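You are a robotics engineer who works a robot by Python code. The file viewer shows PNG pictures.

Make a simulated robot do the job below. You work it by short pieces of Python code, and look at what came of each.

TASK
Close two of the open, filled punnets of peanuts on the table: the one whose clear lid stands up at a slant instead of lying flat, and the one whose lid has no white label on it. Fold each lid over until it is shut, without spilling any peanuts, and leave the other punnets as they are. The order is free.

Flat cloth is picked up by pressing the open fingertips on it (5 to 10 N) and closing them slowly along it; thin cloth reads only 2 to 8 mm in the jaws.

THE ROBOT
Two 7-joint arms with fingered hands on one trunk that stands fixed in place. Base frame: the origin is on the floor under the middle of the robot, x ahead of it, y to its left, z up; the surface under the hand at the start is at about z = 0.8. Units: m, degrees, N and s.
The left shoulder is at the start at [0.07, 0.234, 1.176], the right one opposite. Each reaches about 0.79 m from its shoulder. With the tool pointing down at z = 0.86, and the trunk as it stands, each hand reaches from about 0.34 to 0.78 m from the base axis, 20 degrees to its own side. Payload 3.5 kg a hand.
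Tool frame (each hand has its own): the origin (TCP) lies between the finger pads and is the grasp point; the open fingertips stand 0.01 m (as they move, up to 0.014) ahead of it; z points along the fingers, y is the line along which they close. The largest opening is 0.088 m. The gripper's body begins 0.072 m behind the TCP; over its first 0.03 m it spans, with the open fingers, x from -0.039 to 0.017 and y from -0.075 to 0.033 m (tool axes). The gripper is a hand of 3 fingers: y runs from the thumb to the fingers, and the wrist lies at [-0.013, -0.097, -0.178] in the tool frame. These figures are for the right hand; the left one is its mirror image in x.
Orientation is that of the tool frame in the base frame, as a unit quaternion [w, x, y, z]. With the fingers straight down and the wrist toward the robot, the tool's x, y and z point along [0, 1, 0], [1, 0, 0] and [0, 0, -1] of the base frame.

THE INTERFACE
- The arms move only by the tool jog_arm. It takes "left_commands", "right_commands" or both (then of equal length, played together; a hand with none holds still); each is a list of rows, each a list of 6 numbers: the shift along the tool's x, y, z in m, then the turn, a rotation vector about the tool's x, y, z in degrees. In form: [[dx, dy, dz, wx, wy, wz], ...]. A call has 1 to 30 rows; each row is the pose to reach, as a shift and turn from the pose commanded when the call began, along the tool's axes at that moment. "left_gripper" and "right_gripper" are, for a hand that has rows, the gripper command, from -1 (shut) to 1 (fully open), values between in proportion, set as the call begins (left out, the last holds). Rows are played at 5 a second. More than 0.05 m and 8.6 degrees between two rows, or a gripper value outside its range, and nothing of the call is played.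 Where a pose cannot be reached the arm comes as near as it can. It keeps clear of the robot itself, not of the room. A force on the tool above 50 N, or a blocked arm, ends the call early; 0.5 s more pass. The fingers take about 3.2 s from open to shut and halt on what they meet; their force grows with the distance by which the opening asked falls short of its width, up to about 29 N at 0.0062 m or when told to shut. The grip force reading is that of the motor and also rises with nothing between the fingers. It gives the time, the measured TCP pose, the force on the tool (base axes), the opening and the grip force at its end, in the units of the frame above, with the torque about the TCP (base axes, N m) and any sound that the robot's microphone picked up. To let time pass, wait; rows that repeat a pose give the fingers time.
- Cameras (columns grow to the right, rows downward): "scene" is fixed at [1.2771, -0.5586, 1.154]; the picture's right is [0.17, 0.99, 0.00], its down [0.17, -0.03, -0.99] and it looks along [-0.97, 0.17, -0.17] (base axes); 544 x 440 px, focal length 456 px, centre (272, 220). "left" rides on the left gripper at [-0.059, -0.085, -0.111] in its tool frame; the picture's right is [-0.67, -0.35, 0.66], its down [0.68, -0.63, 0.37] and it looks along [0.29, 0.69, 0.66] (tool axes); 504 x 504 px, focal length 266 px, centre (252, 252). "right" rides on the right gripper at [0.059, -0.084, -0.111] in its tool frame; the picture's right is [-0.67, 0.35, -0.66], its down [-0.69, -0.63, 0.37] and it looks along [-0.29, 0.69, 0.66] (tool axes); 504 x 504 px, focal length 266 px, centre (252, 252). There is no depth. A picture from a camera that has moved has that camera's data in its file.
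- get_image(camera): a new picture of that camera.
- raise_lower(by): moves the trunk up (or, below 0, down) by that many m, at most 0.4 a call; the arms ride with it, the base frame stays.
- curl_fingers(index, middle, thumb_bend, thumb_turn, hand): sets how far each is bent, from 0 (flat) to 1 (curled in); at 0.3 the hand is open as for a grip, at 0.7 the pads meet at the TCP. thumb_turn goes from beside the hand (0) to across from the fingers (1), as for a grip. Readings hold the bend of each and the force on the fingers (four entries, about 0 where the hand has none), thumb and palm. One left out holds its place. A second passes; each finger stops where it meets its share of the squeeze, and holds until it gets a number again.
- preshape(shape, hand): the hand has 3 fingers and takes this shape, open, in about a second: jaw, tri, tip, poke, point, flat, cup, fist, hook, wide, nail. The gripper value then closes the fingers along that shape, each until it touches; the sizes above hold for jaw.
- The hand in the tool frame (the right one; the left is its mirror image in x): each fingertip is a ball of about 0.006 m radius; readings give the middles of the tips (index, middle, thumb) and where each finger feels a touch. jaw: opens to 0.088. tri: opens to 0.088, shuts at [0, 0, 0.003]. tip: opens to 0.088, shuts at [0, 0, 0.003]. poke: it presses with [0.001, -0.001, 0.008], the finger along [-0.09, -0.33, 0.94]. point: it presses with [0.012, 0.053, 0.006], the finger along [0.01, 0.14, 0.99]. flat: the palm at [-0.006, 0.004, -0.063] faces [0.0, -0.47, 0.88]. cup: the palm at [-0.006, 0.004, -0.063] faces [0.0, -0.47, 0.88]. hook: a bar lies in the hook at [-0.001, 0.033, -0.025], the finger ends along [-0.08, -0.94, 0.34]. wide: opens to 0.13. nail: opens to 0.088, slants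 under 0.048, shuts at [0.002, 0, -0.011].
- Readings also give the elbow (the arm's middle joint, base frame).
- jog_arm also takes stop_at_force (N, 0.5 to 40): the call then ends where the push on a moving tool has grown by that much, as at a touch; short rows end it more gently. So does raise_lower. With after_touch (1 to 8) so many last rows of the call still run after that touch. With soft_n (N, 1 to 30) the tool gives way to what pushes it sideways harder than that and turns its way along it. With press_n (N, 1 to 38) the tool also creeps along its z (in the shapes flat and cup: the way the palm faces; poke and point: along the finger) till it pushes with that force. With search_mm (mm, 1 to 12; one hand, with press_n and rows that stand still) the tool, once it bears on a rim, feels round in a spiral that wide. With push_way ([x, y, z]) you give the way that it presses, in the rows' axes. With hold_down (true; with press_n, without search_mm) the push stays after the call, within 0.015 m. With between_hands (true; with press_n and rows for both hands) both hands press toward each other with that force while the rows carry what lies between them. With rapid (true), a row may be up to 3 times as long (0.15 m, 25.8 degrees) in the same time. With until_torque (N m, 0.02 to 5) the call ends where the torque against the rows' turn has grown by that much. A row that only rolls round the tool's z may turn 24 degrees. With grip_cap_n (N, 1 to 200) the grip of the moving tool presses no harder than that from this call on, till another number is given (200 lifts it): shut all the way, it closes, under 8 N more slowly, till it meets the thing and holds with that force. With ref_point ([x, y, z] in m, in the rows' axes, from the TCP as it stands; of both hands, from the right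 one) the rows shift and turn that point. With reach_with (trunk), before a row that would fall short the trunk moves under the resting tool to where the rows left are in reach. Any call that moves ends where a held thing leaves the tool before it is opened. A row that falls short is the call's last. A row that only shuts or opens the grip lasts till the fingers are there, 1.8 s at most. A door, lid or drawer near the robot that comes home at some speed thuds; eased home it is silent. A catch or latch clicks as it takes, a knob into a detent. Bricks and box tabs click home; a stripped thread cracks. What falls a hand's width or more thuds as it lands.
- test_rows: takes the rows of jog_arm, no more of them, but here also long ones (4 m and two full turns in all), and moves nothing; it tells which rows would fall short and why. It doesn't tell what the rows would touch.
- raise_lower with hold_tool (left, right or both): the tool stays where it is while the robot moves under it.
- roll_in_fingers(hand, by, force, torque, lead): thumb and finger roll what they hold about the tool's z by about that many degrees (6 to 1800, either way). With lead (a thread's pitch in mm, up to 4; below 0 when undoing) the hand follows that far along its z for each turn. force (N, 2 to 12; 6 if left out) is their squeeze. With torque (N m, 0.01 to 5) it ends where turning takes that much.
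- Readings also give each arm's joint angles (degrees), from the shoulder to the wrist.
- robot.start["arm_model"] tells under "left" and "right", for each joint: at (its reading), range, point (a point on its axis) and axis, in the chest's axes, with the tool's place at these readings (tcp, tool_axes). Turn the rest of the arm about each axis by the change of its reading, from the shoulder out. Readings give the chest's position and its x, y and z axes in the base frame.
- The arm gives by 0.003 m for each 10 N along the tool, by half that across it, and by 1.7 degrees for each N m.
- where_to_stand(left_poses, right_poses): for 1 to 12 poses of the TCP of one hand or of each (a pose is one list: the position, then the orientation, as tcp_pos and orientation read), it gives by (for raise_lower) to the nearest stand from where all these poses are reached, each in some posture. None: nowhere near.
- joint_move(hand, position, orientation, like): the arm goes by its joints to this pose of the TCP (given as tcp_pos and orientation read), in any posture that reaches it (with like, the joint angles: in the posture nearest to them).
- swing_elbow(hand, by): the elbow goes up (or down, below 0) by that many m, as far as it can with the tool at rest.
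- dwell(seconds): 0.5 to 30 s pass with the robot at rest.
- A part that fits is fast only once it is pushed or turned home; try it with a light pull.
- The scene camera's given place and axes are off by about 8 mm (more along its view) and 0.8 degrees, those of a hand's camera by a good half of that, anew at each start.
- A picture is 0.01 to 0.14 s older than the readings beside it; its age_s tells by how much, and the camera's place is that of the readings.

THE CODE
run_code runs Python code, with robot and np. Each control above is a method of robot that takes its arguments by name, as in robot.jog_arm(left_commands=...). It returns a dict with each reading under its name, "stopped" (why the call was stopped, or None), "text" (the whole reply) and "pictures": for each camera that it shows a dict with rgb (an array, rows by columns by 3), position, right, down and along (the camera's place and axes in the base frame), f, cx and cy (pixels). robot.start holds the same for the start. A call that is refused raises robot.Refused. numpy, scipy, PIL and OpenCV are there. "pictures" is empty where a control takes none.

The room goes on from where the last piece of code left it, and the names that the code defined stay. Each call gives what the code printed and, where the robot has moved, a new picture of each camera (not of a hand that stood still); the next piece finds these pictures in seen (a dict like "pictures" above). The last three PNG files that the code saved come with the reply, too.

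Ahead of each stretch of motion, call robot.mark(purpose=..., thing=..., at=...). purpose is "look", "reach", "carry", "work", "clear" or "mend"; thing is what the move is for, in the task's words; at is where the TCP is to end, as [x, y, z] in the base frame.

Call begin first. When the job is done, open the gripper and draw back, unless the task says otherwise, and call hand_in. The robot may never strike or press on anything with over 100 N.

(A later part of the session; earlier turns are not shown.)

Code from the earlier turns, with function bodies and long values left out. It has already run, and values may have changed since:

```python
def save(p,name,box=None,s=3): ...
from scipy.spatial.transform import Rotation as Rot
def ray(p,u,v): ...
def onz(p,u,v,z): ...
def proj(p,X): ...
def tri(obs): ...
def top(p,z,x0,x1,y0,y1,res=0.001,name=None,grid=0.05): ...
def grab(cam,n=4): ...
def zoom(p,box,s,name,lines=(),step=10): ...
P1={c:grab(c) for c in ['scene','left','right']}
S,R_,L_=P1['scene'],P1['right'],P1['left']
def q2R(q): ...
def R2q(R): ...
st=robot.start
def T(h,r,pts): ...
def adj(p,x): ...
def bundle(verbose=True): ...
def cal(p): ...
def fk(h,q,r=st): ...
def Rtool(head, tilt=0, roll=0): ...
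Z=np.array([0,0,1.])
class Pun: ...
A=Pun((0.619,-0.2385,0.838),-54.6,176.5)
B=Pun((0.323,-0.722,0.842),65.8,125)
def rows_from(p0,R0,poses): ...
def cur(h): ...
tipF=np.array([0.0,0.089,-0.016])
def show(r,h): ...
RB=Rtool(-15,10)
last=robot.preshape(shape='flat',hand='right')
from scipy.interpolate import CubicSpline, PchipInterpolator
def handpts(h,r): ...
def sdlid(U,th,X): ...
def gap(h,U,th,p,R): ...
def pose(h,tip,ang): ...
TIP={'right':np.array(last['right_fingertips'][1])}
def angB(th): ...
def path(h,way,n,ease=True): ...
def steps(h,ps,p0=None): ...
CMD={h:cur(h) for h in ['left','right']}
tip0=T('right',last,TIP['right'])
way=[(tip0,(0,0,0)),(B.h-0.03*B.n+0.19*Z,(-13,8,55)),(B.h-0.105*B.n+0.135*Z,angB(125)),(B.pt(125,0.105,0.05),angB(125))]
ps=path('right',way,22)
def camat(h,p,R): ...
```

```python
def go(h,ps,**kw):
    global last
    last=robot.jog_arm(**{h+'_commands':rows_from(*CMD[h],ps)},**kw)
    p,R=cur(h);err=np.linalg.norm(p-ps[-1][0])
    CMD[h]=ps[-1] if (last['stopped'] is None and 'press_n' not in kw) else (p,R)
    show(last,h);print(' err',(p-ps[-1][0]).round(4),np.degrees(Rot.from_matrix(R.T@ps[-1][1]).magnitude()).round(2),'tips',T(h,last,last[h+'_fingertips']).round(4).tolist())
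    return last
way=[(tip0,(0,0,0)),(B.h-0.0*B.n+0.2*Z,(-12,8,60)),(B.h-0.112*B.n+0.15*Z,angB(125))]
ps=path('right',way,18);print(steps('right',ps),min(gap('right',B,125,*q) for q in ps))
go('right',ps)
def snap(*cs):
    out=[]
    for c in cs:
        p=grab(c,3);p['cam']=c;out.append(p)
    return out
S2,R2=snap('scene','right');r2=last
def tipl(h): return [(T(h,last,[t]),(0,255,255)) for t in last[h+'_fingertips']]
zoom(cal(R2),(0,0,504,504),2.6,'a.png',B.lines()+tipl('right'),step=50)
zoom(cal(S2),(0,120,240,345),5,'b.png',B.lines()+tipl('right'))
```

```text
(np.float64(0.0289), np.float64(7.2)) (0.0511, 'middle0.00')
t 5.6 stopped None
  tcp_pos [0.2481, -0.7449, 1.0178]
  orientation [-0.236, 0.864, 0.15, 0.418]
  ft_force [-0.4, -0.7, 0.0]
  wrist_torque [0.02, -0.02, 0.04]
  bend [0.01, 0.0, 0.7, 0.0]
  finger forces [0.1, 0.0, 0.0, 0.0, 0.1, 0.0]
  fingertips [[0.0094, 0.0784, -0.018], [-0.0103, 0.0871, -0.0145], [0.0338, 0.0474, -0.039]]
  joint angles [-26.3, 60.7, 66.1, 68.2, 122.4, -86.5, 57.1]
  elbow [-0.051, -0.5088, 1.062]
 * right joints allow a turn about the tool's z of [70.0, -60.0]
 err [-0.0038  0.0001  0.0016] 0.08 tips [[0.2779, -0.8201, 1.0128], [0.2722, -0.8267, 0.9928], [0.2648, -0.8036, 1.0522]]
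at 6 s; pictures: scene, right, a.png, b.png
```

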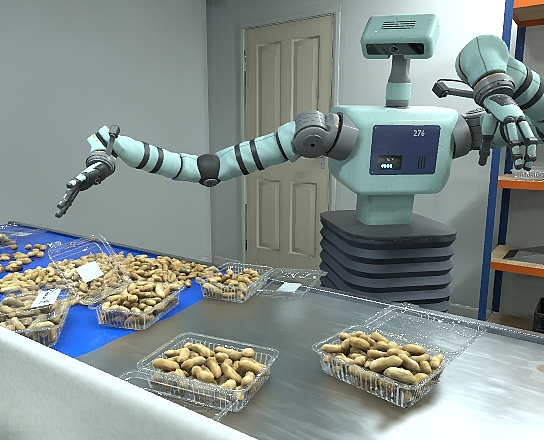

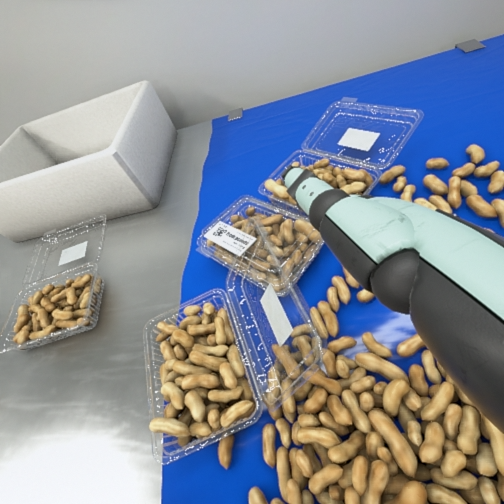

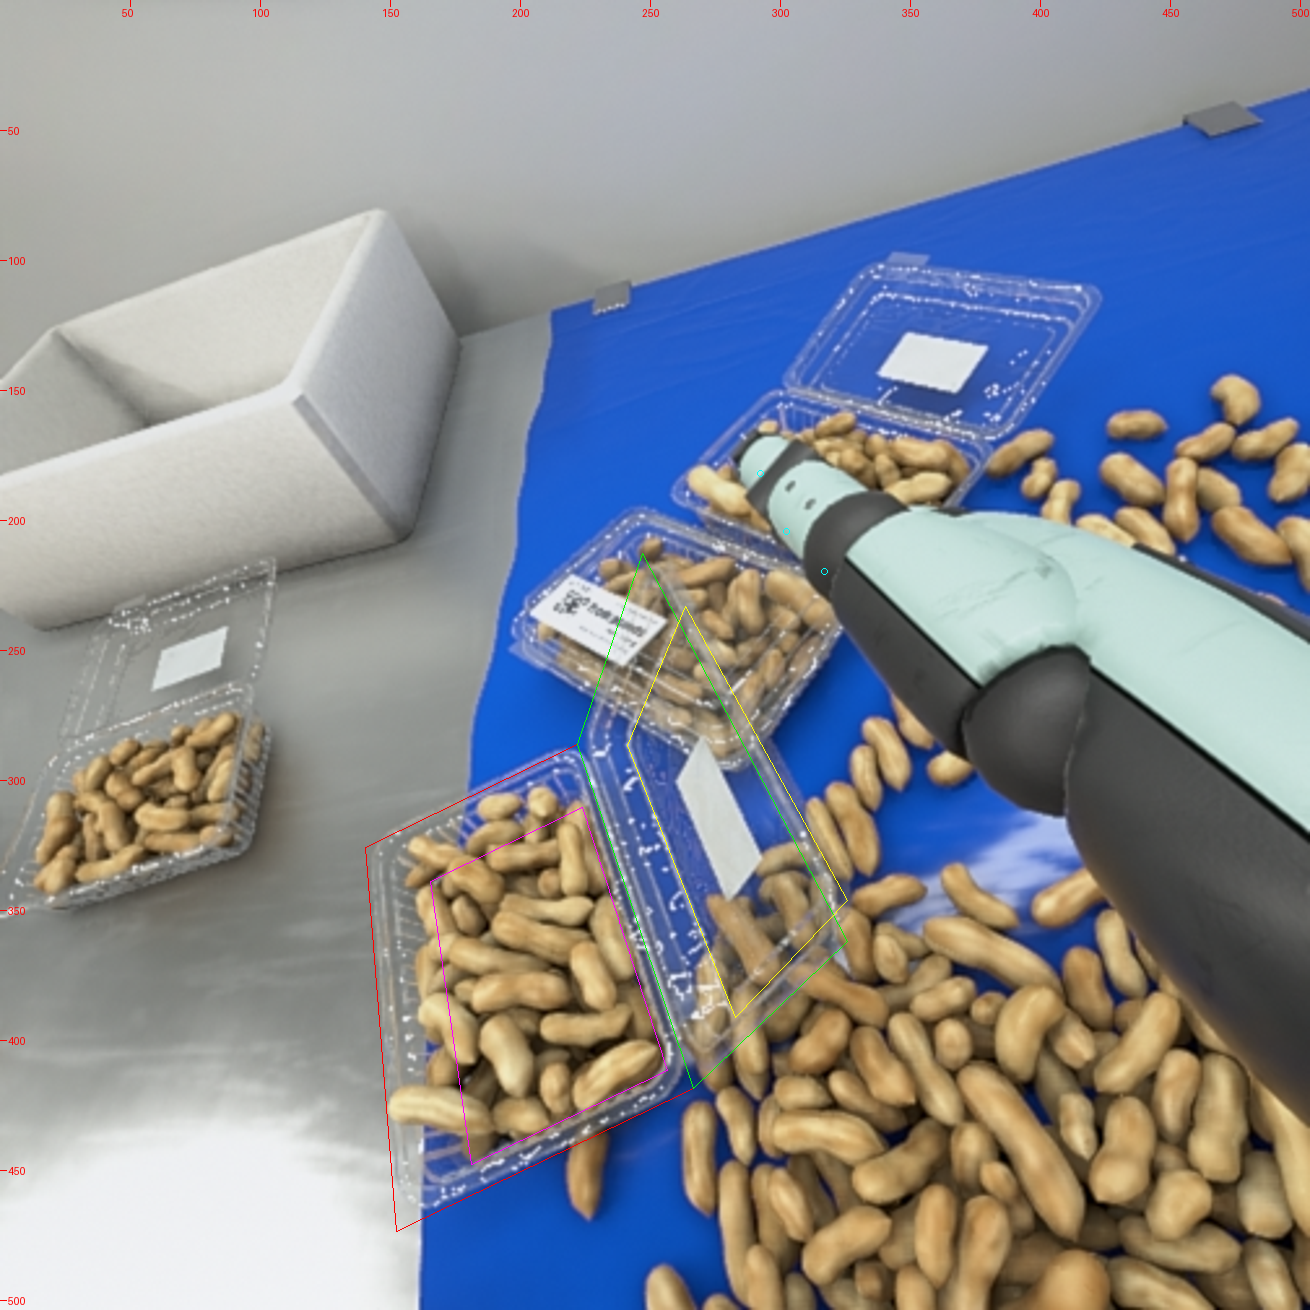

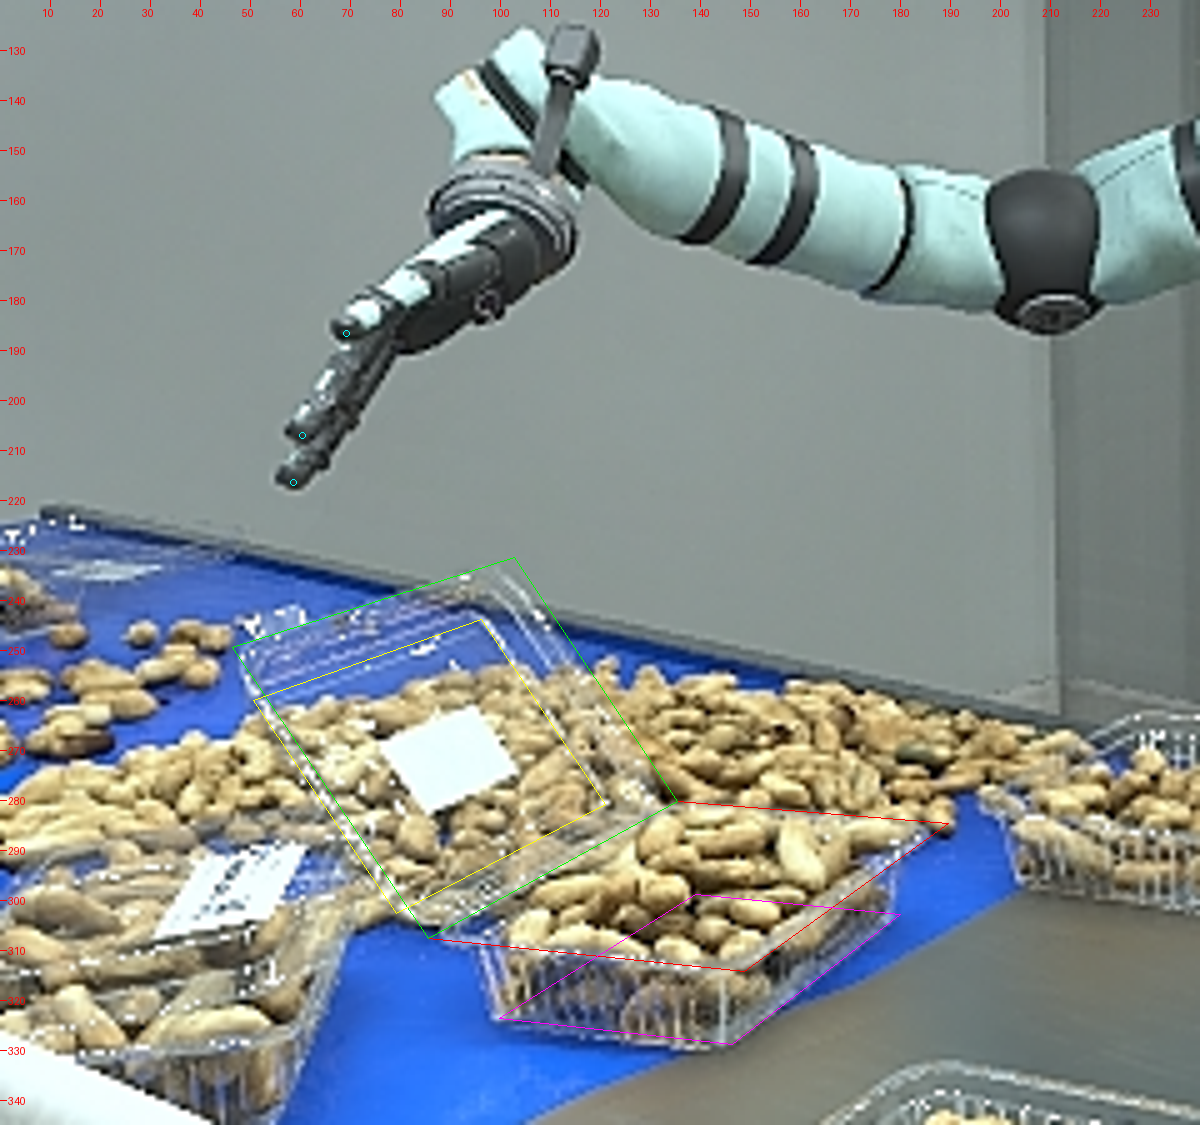

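```python
X,e=tri([(cal(R2),156,426),(cal(R_),252,477),(cal(S),178,287)]);print('peanut',(X-B.h)@B.n,(X-B.h)@B.a,(X-B.h)[2],e)
TIP['right']=np.array(last['right_fingertips'][1]);CMD['right']=cur('right')
def touch(h,U,th,r,ang,l=0,extra=0):
    lo,hi=0.015,0.09
    for _ in range(14):
        o=(lo+hi)/2
        if gap(h,U,th,*pose(h,U.pt(th,r,o,l),ang))[0]>0: hi=o
        else: lo=o
    return U.pt(th,r,o+extra,l),ang
def rB(th): return 0.092-0.006*min(th/90,1)
tip0=T('right',last,TIP['right'])
way=[(tip0,angB(125)),(B.h-0.112*B.n+0.09*Z,angB(125)),touch('right',B,125,0.092,angB(125),extra=0.008)]
ps=path('right',way,8)
print([gap('right',B,125,*q) for q in ps])
ths=[125,121,116,110,104,98,93,90]
ps2=[pose('right',*touch('right',B,t,rB(t),angB(t))) for t in ths]
for t,q in zip(ths,ps2): print(t,(q[0]+q[1]@TIP['right']).round(3),gap('right',B,t,*q))
print(steps('right',ps+ps2),robot.test_rows(right_commands=rows_from(*CMD['right'],ps+ps2))['text'])
assert min(gap('right',B,125,*q)[0] for q in ps)>0.004
robot.mark(purpose='work',thing='fold the slanted punnet lid shut',at=[float(v) for v in pose('right',B.pt(0,0.092,0.026),angB(0))[0].round(3)])
go('right',ps+ps2)
S3,R3=snap('scene','right')
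zoom(cal(R3),(60,120,360,440),4,'a.png',B.lines(90)+tipl('right'),step=20)
zoom(cal(S3),(20,170,220,345),6,'b.png',B.lines(90)+tipl('right'))
```

```text
peanut 0.0970769099491031 0.06577246894400719 0.017644136268694877 [array([13. , 11.6]), array([ -6.4, -23.9]), array([-6.5, -8.6])]
[(0.0489, 'middle0.00'), (0.0396, 'middle0.00'), (0.0321, 'middle0.00'), (0.023, 'index0.00'), (0.0151, 'index0.00'), (0.013, 'index0.10'), (0.0078, 'thumb0.25'), (0.0043, 'thumb0.55')]
125 [ 0.279 -0.819  0.872] (0.0001, 'thumb0.70')
121 [ 0.283 -0.811  0.883] (0.0001, 'thumb0.45')
116 [ 0.287 -0.802  0.895] (0.0001, 'thumb0.25')
110 [ 0.292 -0.792  0.906] (0.0, 'thumb0.05')
104 [ 0.296 -0.781  0.914] (0.0001, 'thumb0.00')
98 [ 0.301 -0.771  0.921] (0.0001, 'index0.00')
93 [ 0.304 -0.763  0.926] (0.0, 'index0.00')
90 [ 0.306 -0.759  0.928] (0.0001, 'index0.00')
(np.float64(0.0189), np.float64(3.8)) every row is in reach
right fingertips at the last pose, as now bent (base frame): [[0.313, -0.746, 0.944], [0.307, -0.758, 0.927], [0.299, -0.721, 0.979]]
t 9.2 stopped None
  tcp_pos [0.2674, -0.6801, 0.9339]
  orientation [-0.169, 0.891, 0.286, 0.308]
  ft_force [-0.6, 0.4, -1.1]
  wrist_torque [0.02, 0.0, 0.01]
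  bend [0.0, 0.0, 0.7, 0.0]
  finger forces [0.2, 0.0, 0.1, 0.0, 0.0, 0.0]
  fingertips [[0.0092, 0.0818, -0.0213], [-0.0103, 0.0871, -0.0145], [0.0338, 0.0474, -0.039]]
  joint angles [-24.6, 49.4, 58.3, 86.6, 107.2, -80.5, 45.0]
  elbow [-0.0677, -0.4769, 1.0121]
 * right joints allow a turn about the tool's z of [120.0, -80.0]
 err [ 0.0017  0.0001 -0.0003] 0.41 tips [[0.314, -0.7503, 0.9456], [0.3077, -0.7591, 0.9273], [0.3007, -0.7219, 0.9792]]
at 9 s; pictures: scene, right, a.png, b.png
```

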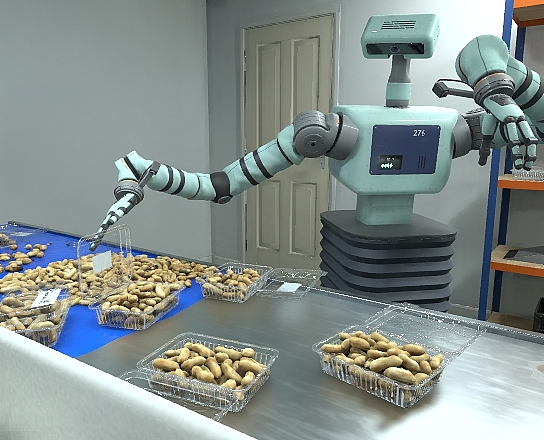

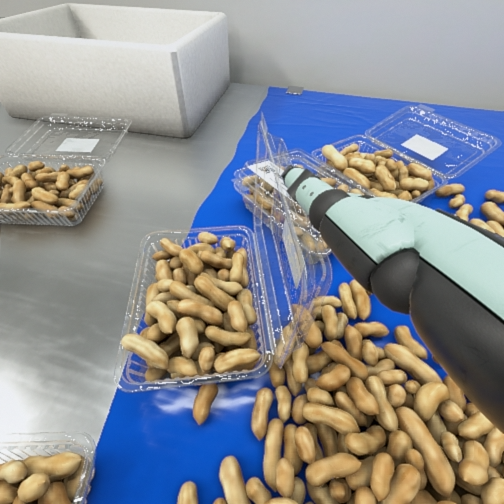

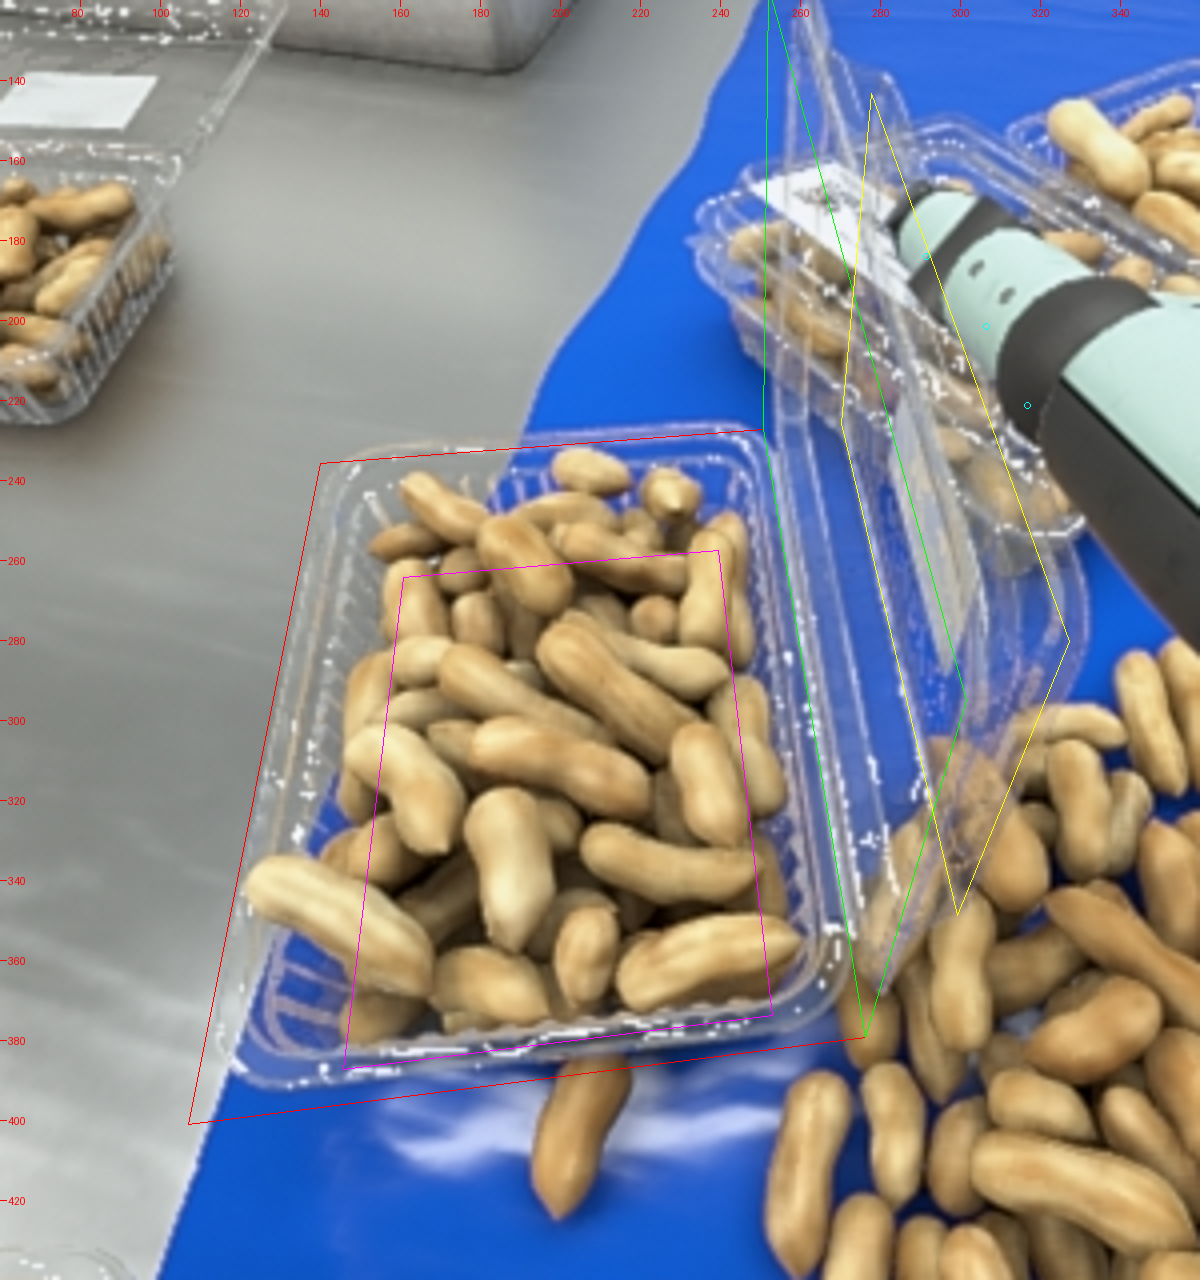

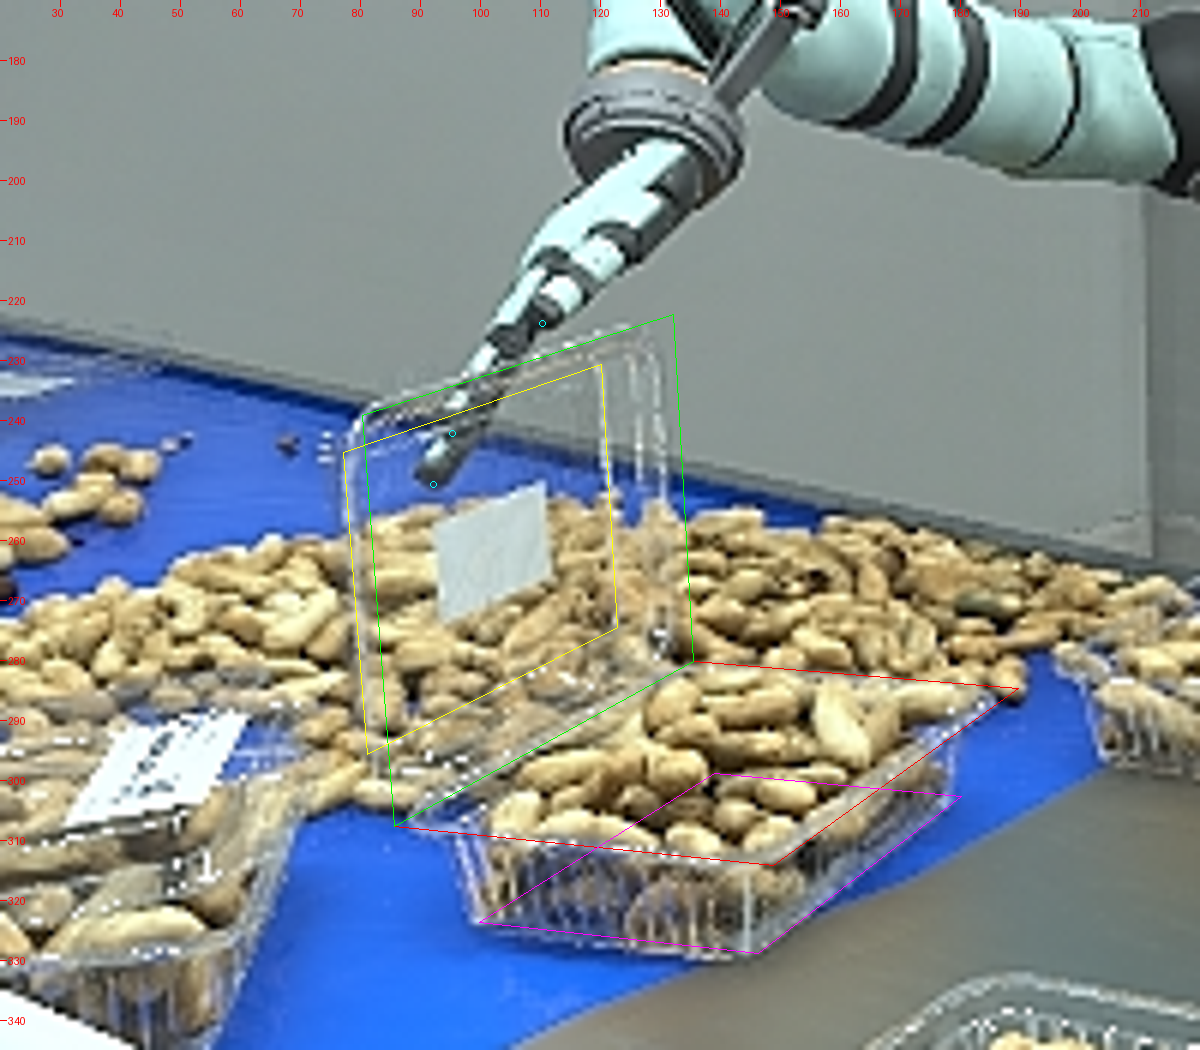

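```python
X,e=tri([(cal(R2),156,426),(cal(R3),128,341),(cal(S),179,286)]);print('peanut',(X-B.h)@B.n,(X-B.h)@B.a,(X-B.h)[2],e)
CMD['right']=cur('right')
def angB(th): return (-15,10*th/125,0.62*th-6*(1-th/90))
ths=[86,80,73,65,57,49,41,33,26,19,13,9,7]
ps=[pose('right',*touch('right',B,t,0.086+0.002*(1-t/90),angB(t))) for t in ths]
for t,q in zip(ths,ps): print(t,(q[0]+q[1]@TIP['right']).round(3),gap('right',B,t,*q))
go('right',ps)
print(last['text'])
S4,R4=snap('scene','right')
zoom(cal(R4),(120,100,440,400),4,'a.png',B.lines(7)+tipl('right'),step=20)
zoom(cal(S4),(70,240,220,345),8,'b.png',tipl('right'))
```

```text
peanut 0.11900866001428027 0.046489862027601435 0.007737737396141808 [array([-2.8,  0.2]), array([-1.5,  3.6]), array([-1.9,  0.6])]
86 [ 0.311 -0.75   0.93 ] (0.0001, 'index0.00')
80 [ 0.315 -0.74   0.933] (0.0001, 'index0.00')
73 [ 0.32  -0.729  0.935] (0.0, 'index0.00')
65 [ 0.326 -0.716  0.934] (0.0001, 'index0.00')
57 [ 0.331 -0.703  0.932] (0.0001, 'index0.00')
49 [ 0.337 -0.691  0.927] (0.0001, 'index0.00')
41 [ 0.342 -0.679  0.921] (0.0, 'index0.00')
33 [ 0.347 -0.669  0.912] (0.0, 'index0.00')
26 [ 0.35  -0.661  0.904] (0.0, 'middle0.00')
19 [ 0.353 -0.654  0.895] (0.0, 'middle0.00')
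13 [ 0.356 -0.649  0.887] (0.0, 'middle0.00')
9 [ 0.357 -0.647  0.882] (0.0, 'middle0.00')
7 [ 0.357 -0.645  0.879] (0.0, 'middle0.00')
t 12.1 stopped None
  tcp_pos [0.2733, -0.6144, 0.8637]
  orientation [0.011, 0.789, 0.615, -0.004]
  ft_force [0.2, 0.1, 0.5]
  wrist_torque [0.01, -0.05, -0.01]
  bend [0.0, 0.0, 0.7, 0.0]
  finger forces [0.0, 0.1, 0.1, 0.0, 0.0, 0.1]
  fingertips [[0.0092, 0.0818, -0.0213], [-0.0099, 0.088, -0.0153], [0.0338, 0.0474, -0.039]]
  joint angles [-23.7, 43.3, 46.1, 106.3, 84.1, -80.9, 11.7]
  elbow [-0.0722, -0.4566, 0.9807]
 * right joints allow a turn about the tool's z of [190.0, -250.0]
 err [-0.0023 -0.      0.0004] 0.33 tips [[0.3547, -0.625, 0.8858], [0.3561, -0.6451, 0.8803], [0.3272, -0.5923, 0.9026]]
time: 12.1
left_tcp_pos: [0.5592, -0.0511, 1.1077]
left_orientation: [-0.001, 0.707, 0.707, 0.0]
left_ft_force: [-0.9, 0.4, 0.4]
left_wrist_torque: [0.04, 0.03, 0.02]
left_grip_width: 0.0874
left_grasp_force: 0.0
left_shape: jaw
left_bend: [0.3, 0.3, 0.3, 0.97]
left_finger forces: [0.0, 0.0, 0.1, 0.0, 0.0, 0.0]
left_fingertips: [[-0.0049, 0.0489, 0.0024], [0.0086, 0.0502, 0.0035], [-0.0004, -0.0507, 0.0012]]
left_joint angles: [95.4, 20.7, -50.0, 80.0, 92.0, -124.9, 110.1]
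left_elbow: [0.3709, 0.2184, 1.18]
right_tcp_pos: [0.2733, -0.6144, 0.8637]
right_orientation: [0.011, 0.789, 0.615, -0.004]
right_ft_force: [0.2, 0.1, 0.5]
right_wrist_torque: [0.01, -0.05, -0.01]
right_grip_width: 0.0
right_grasp_force: 0.0
right_shape: flat
right_bend: [0.0, 0.0, 0.7, 0.0]
right_finger forces: [0.0, 0.1, 0.1, 0.0, 0.0, 0.1]
right_fingertips: [[0.0092, 0.0818, -0.0213], [-0.0099, 0.088, -0.0153], [0.0338, 0.0474, -0.039]]
right_joint angles: [-23.7, 43.3, 46.1, 106.3, 84.1, -80.9, 11.7]
right_elbow: [-0.0722, -0.4566, 0.9807]
right joints allow a turn about the tool's z of: [190.0, -250.0]
trunk travel left (down, up): [-0.238, 0.217]
chest position: [0.0104, -0.0019, 1.1615]
chest axes: [[0.9919, 0.0002, -0.1272], [0.0, 1.0, 0.002], [0.1272, -0.0019, 0.9919]]
at 12 s; pictures: scene, right, a.png, b.png
```

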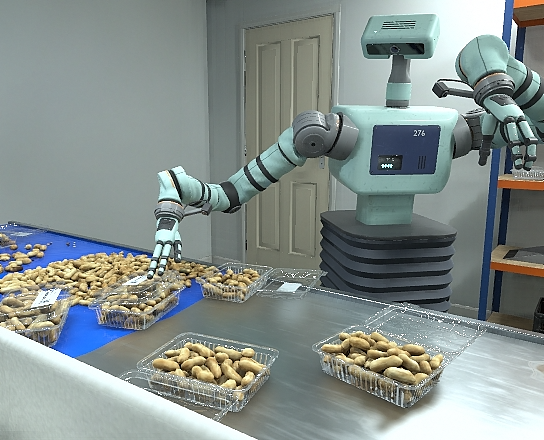

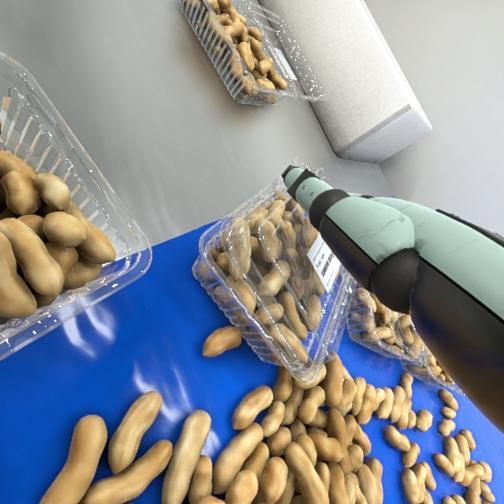

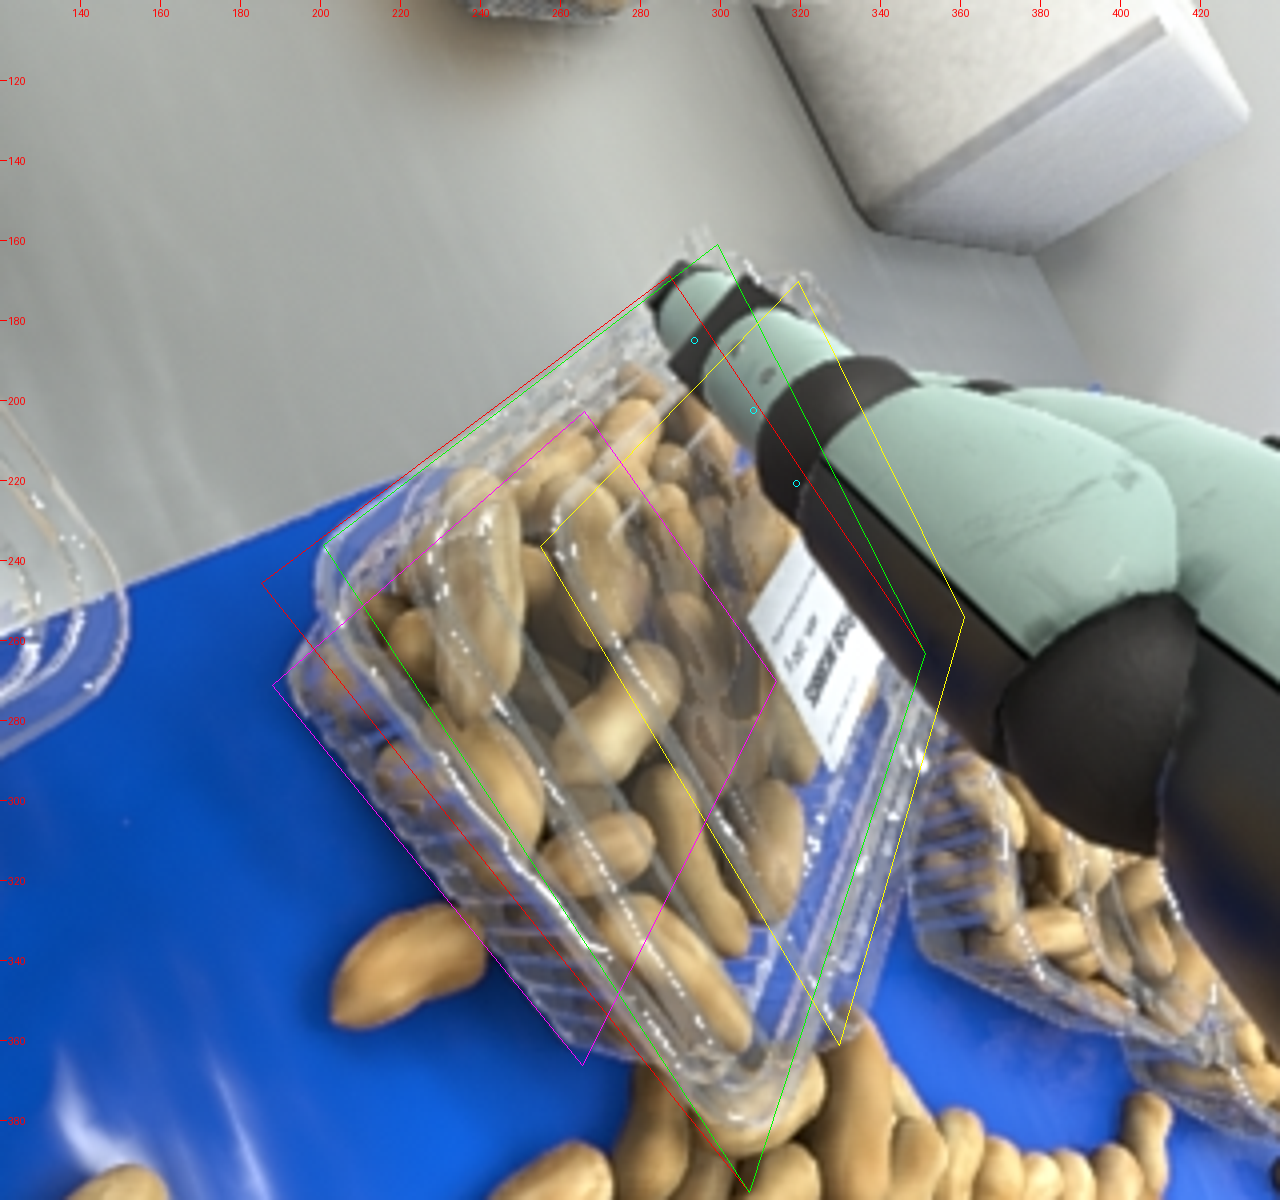

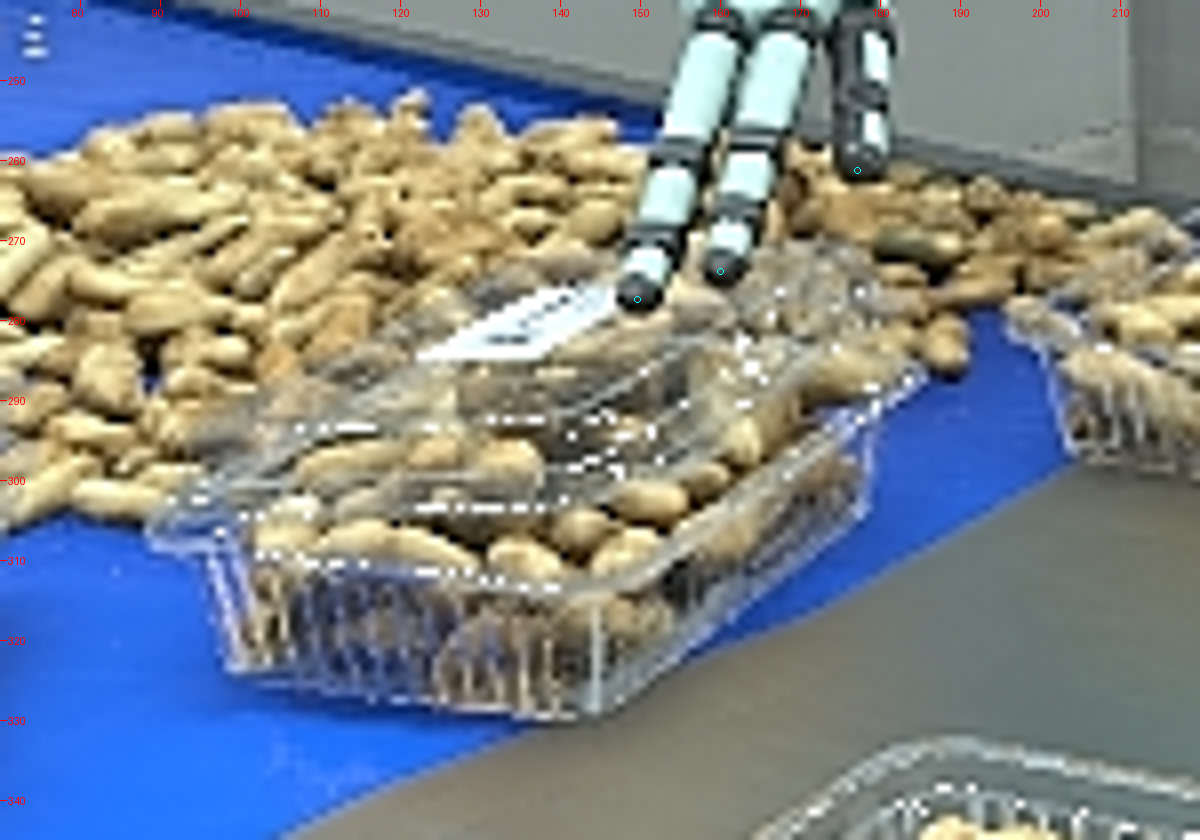

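```python
CMD['right']=cur('right');p0,R0=CMD['right']
dz=[0.003,0.006,0.009,0.011,0.0125,0.014,0.0155,0.017,0.0185,0.02,0.0215,0.023]
ps=[(p0+B.n*0.008*min(d/0.011,1)-Z*d,R0) for d in dz]
go('right',ps,stop_at_force=5)
print([l for l in last['text'].split('\n') if not l.startswith(('left_','right_','chest'))])
S5,R5=snap('scene','right')
zoom(cal(R5),(160,130,400,400),4.5,'a.png',(),step=20)
zoom(cal(S5),(70,240,220,345),8,'b.png',tipl('right'))
```

```text
t 14.8 stopped stopped in row 11 (right hand): the force on the tool changed by as much as was asked; the commanded pose now lies on the row's line, as far along as the tool got
  tcp_pos [0.2785, -0.6067, 0.8453]
  orientation [0.017, 0.79, 0.613, 0.001]
  ft_force [-0.4, 0.4, 0.9]
  wrist_torque [0.01, -0.01, 0.0]
  bend [0.0, 0.0, 0.7, 0.0]
  finger forces [0.1, 0.1, 0.0, 0.0, 0.1, 0.0]
  fingertips [[0.0092, 0.0818, -0.0213], [-0.0086, 0.091, -0.019], [0.0338, 0.0474, -0.039]]
  joint angles [-22.7, 40.7, 44.2, 106.5, 80.7, -78.3, 10.3]
  elbow [-0.0688, -0.4505, 0.9692]
 * right joints allow a turn about the tool's z of [190.0, -240.0]
 * heard click
 * stopped in row 11 (right hand) the force on the tool changed by as much as was asked; the commanded pose now lies on the row's line, as far along as the tool got
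 err [0.0019 0.0004 0.0046] 0.93 tips [[0.3595, -0.6175, 0.8687], [0.3641, -0.6371, 0.867], [0.3319, -0.5847, 0.885]]
['time: 14.8', "right joints allow a turn about the tool's z of: [190.0, -240.0]", 'trunk travel left (down, up): [-0.238, 0.217]', 'heard: click', "stopped in row 11 (right hand): the force on the tool changed by as much as was asked; the commanded pose now lies on the row's line, as far along as the tool got"]
at 15 s; pictures: scene, right, a.png, b.png
```

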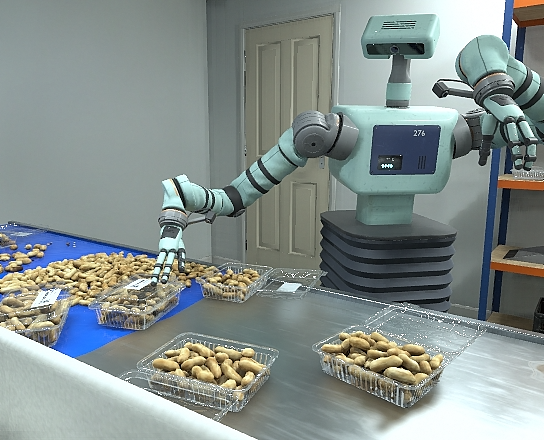

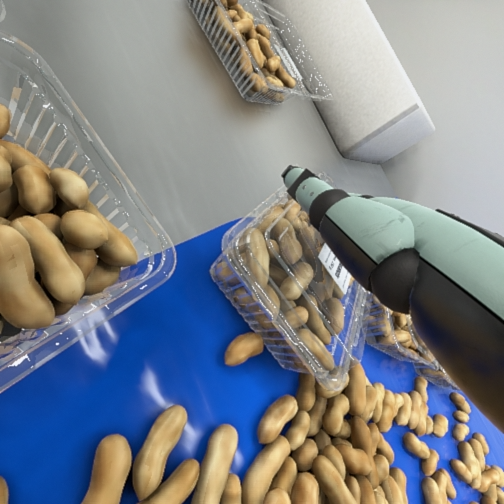

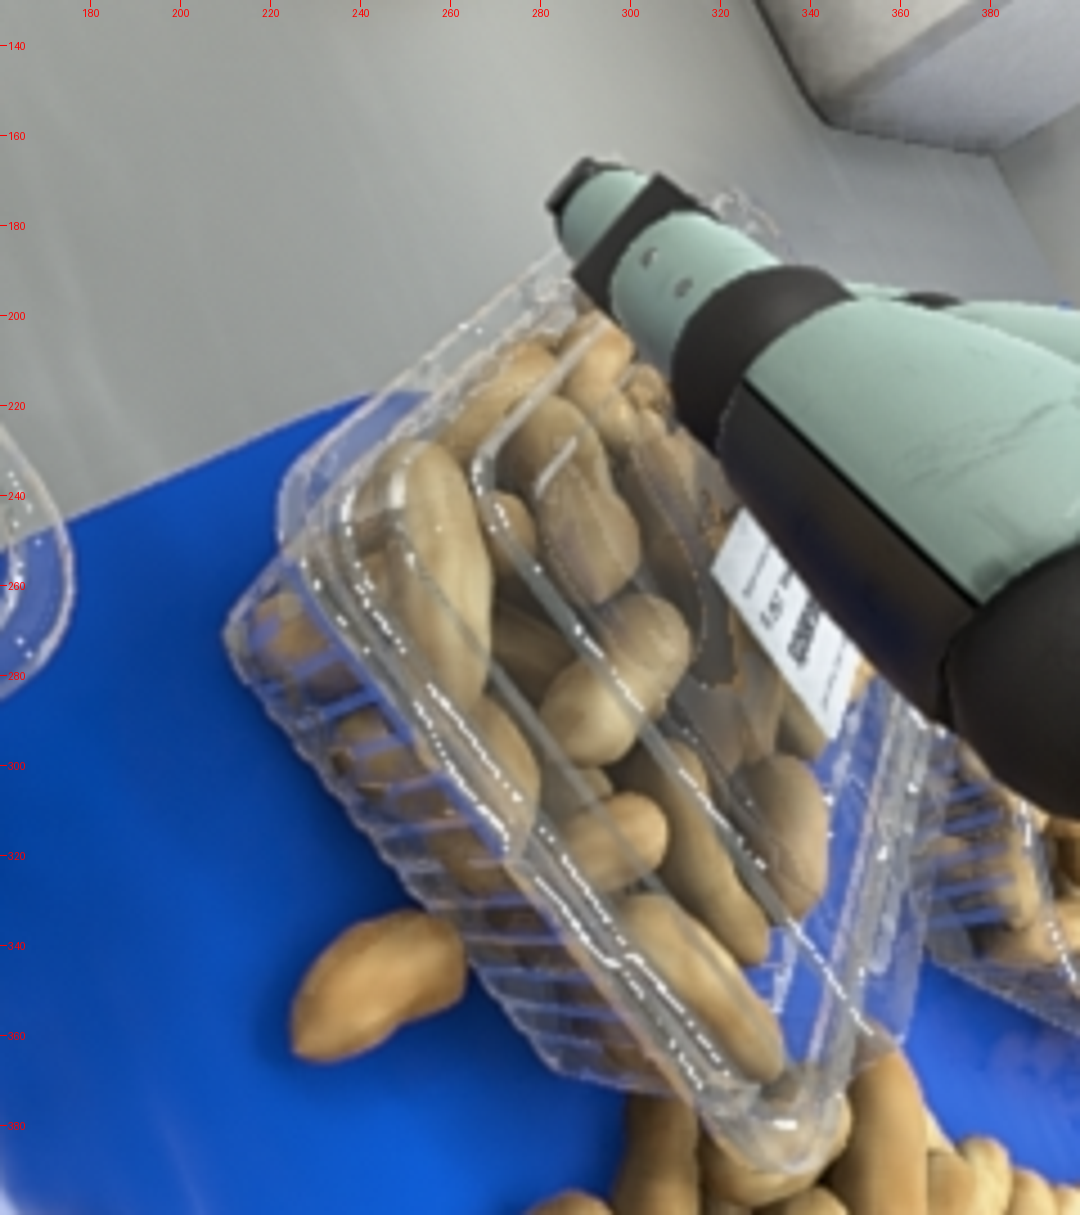

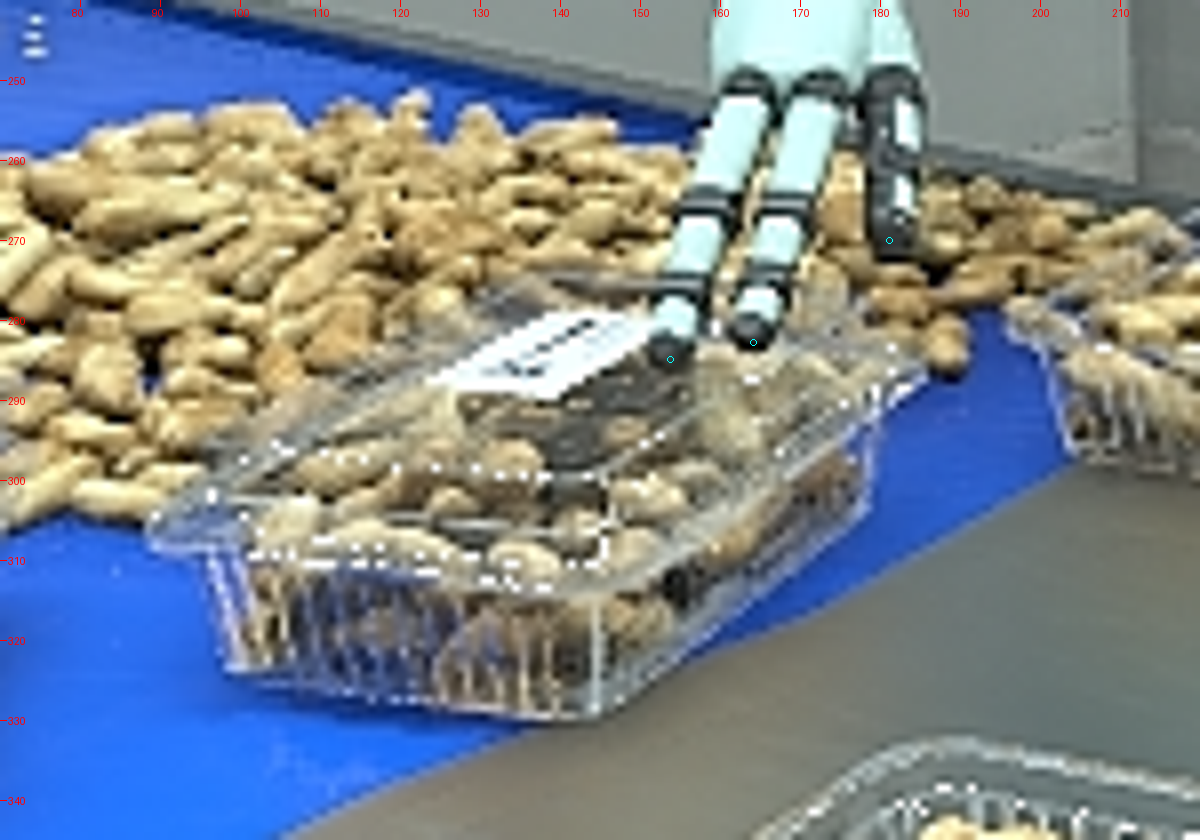

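```python
CMD['right']=cur('right');tip0=T('right',last,TIP['right'])
way=[(tip0,angB(7)),(tip0+[0,0.005,0.07],(-14,0,0)),(np.array([0.39,-0.55,1.17]),(-10,0,0))]
ps=path('right',way,12);print(steps('right',ps))
tr=robot.test_rows(right_commands=rows_from(*CMD['right'],ps))['text'];print(tr)
assert 'every row' in tr
robot.mark(purpose='clear',thing='the closed punnet whose lid stood at a slant',at=[float(v) for v in ps[-1][0].round(3)])
go('right',ps)
S6,R6=snap('scene','right')
zoom(cal(R6),(100,280,400,504),4.5,'a.png',(),step=20)
zoom(cal(S6),(70,240,220,345),8,'b.png')
TIP['left']=np.array([0.0095,0.089,-0.0168])
for tilt in [0,10,20]:
  for r_ in [0.1,0.12,0.14]:
    poses=[list(p)+R2q(R) for p,R in [pose('left',A.pt(176,0.16,0.03),(-55,15,0)),pose('left',A.pt(90,0.1,0.026),(-55,15,0)),pose('left',A.pt(0,r_,0.018),(-55,tilt,0))]]
    print(tilt,r_,robot.where_to_stand(left_poses=poses)['text'])
```

```text
(np.float64(0.0377), np.float64(1.3))
every row is in reach
right fingertips at the last pose, as now bent (base frame): [[0.39, -0.531, 1.176], [0.397, -0.55, 1.174], [0.361, -0.501, 1.194]]
t 17.7 stopped None
  tcp_pos [0.3079, -0.5254, 1.155]
  orientation [-0.006, 0.766, 0.643, -0.004]
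  ft_force [0.1, 0.1, -0.3]
  wrist_torque [-0.02, 0.0, 0.01]
  bend [0.0, 0.0, 0.7, 0.0]
  finger forces [0.1, 0.0, 0.0, 0.1, 0.1, 0.0]
  fingertips [[0.0092, 0.0818, -0.0213], [-0.0091, 0.0891, -0.0154], [0.0338, 0.0474, -0.039]]
  joint angles [-40.6, 81.5, 79.9, 112.8, 126.1, -105.9, 50.4]
  elbow [-0.0312, -0.5356, 1.1799]
 * right joints allow a turn about the tool's z of [80.0, -50.0]
 err [ 0.0019 -0.0007 -0.0005] 0.83 tips [[0.3903, -0.5306, 1.1751], [0.3943, -0.5499, 1.1691], [0.361, -0.5005, 1.1934]]
0 0.1 by: None
0 0.12 by: None
0 0.14 by: None
10 0.1 by: -0.2
10 0.12 by: None
10 0.14 by: None
20 0.1 by: -0.2
20 0.12 by: -0.2
20 0.14 by: None
at 18 s; pictures: scene, right, a.png, b.png
```

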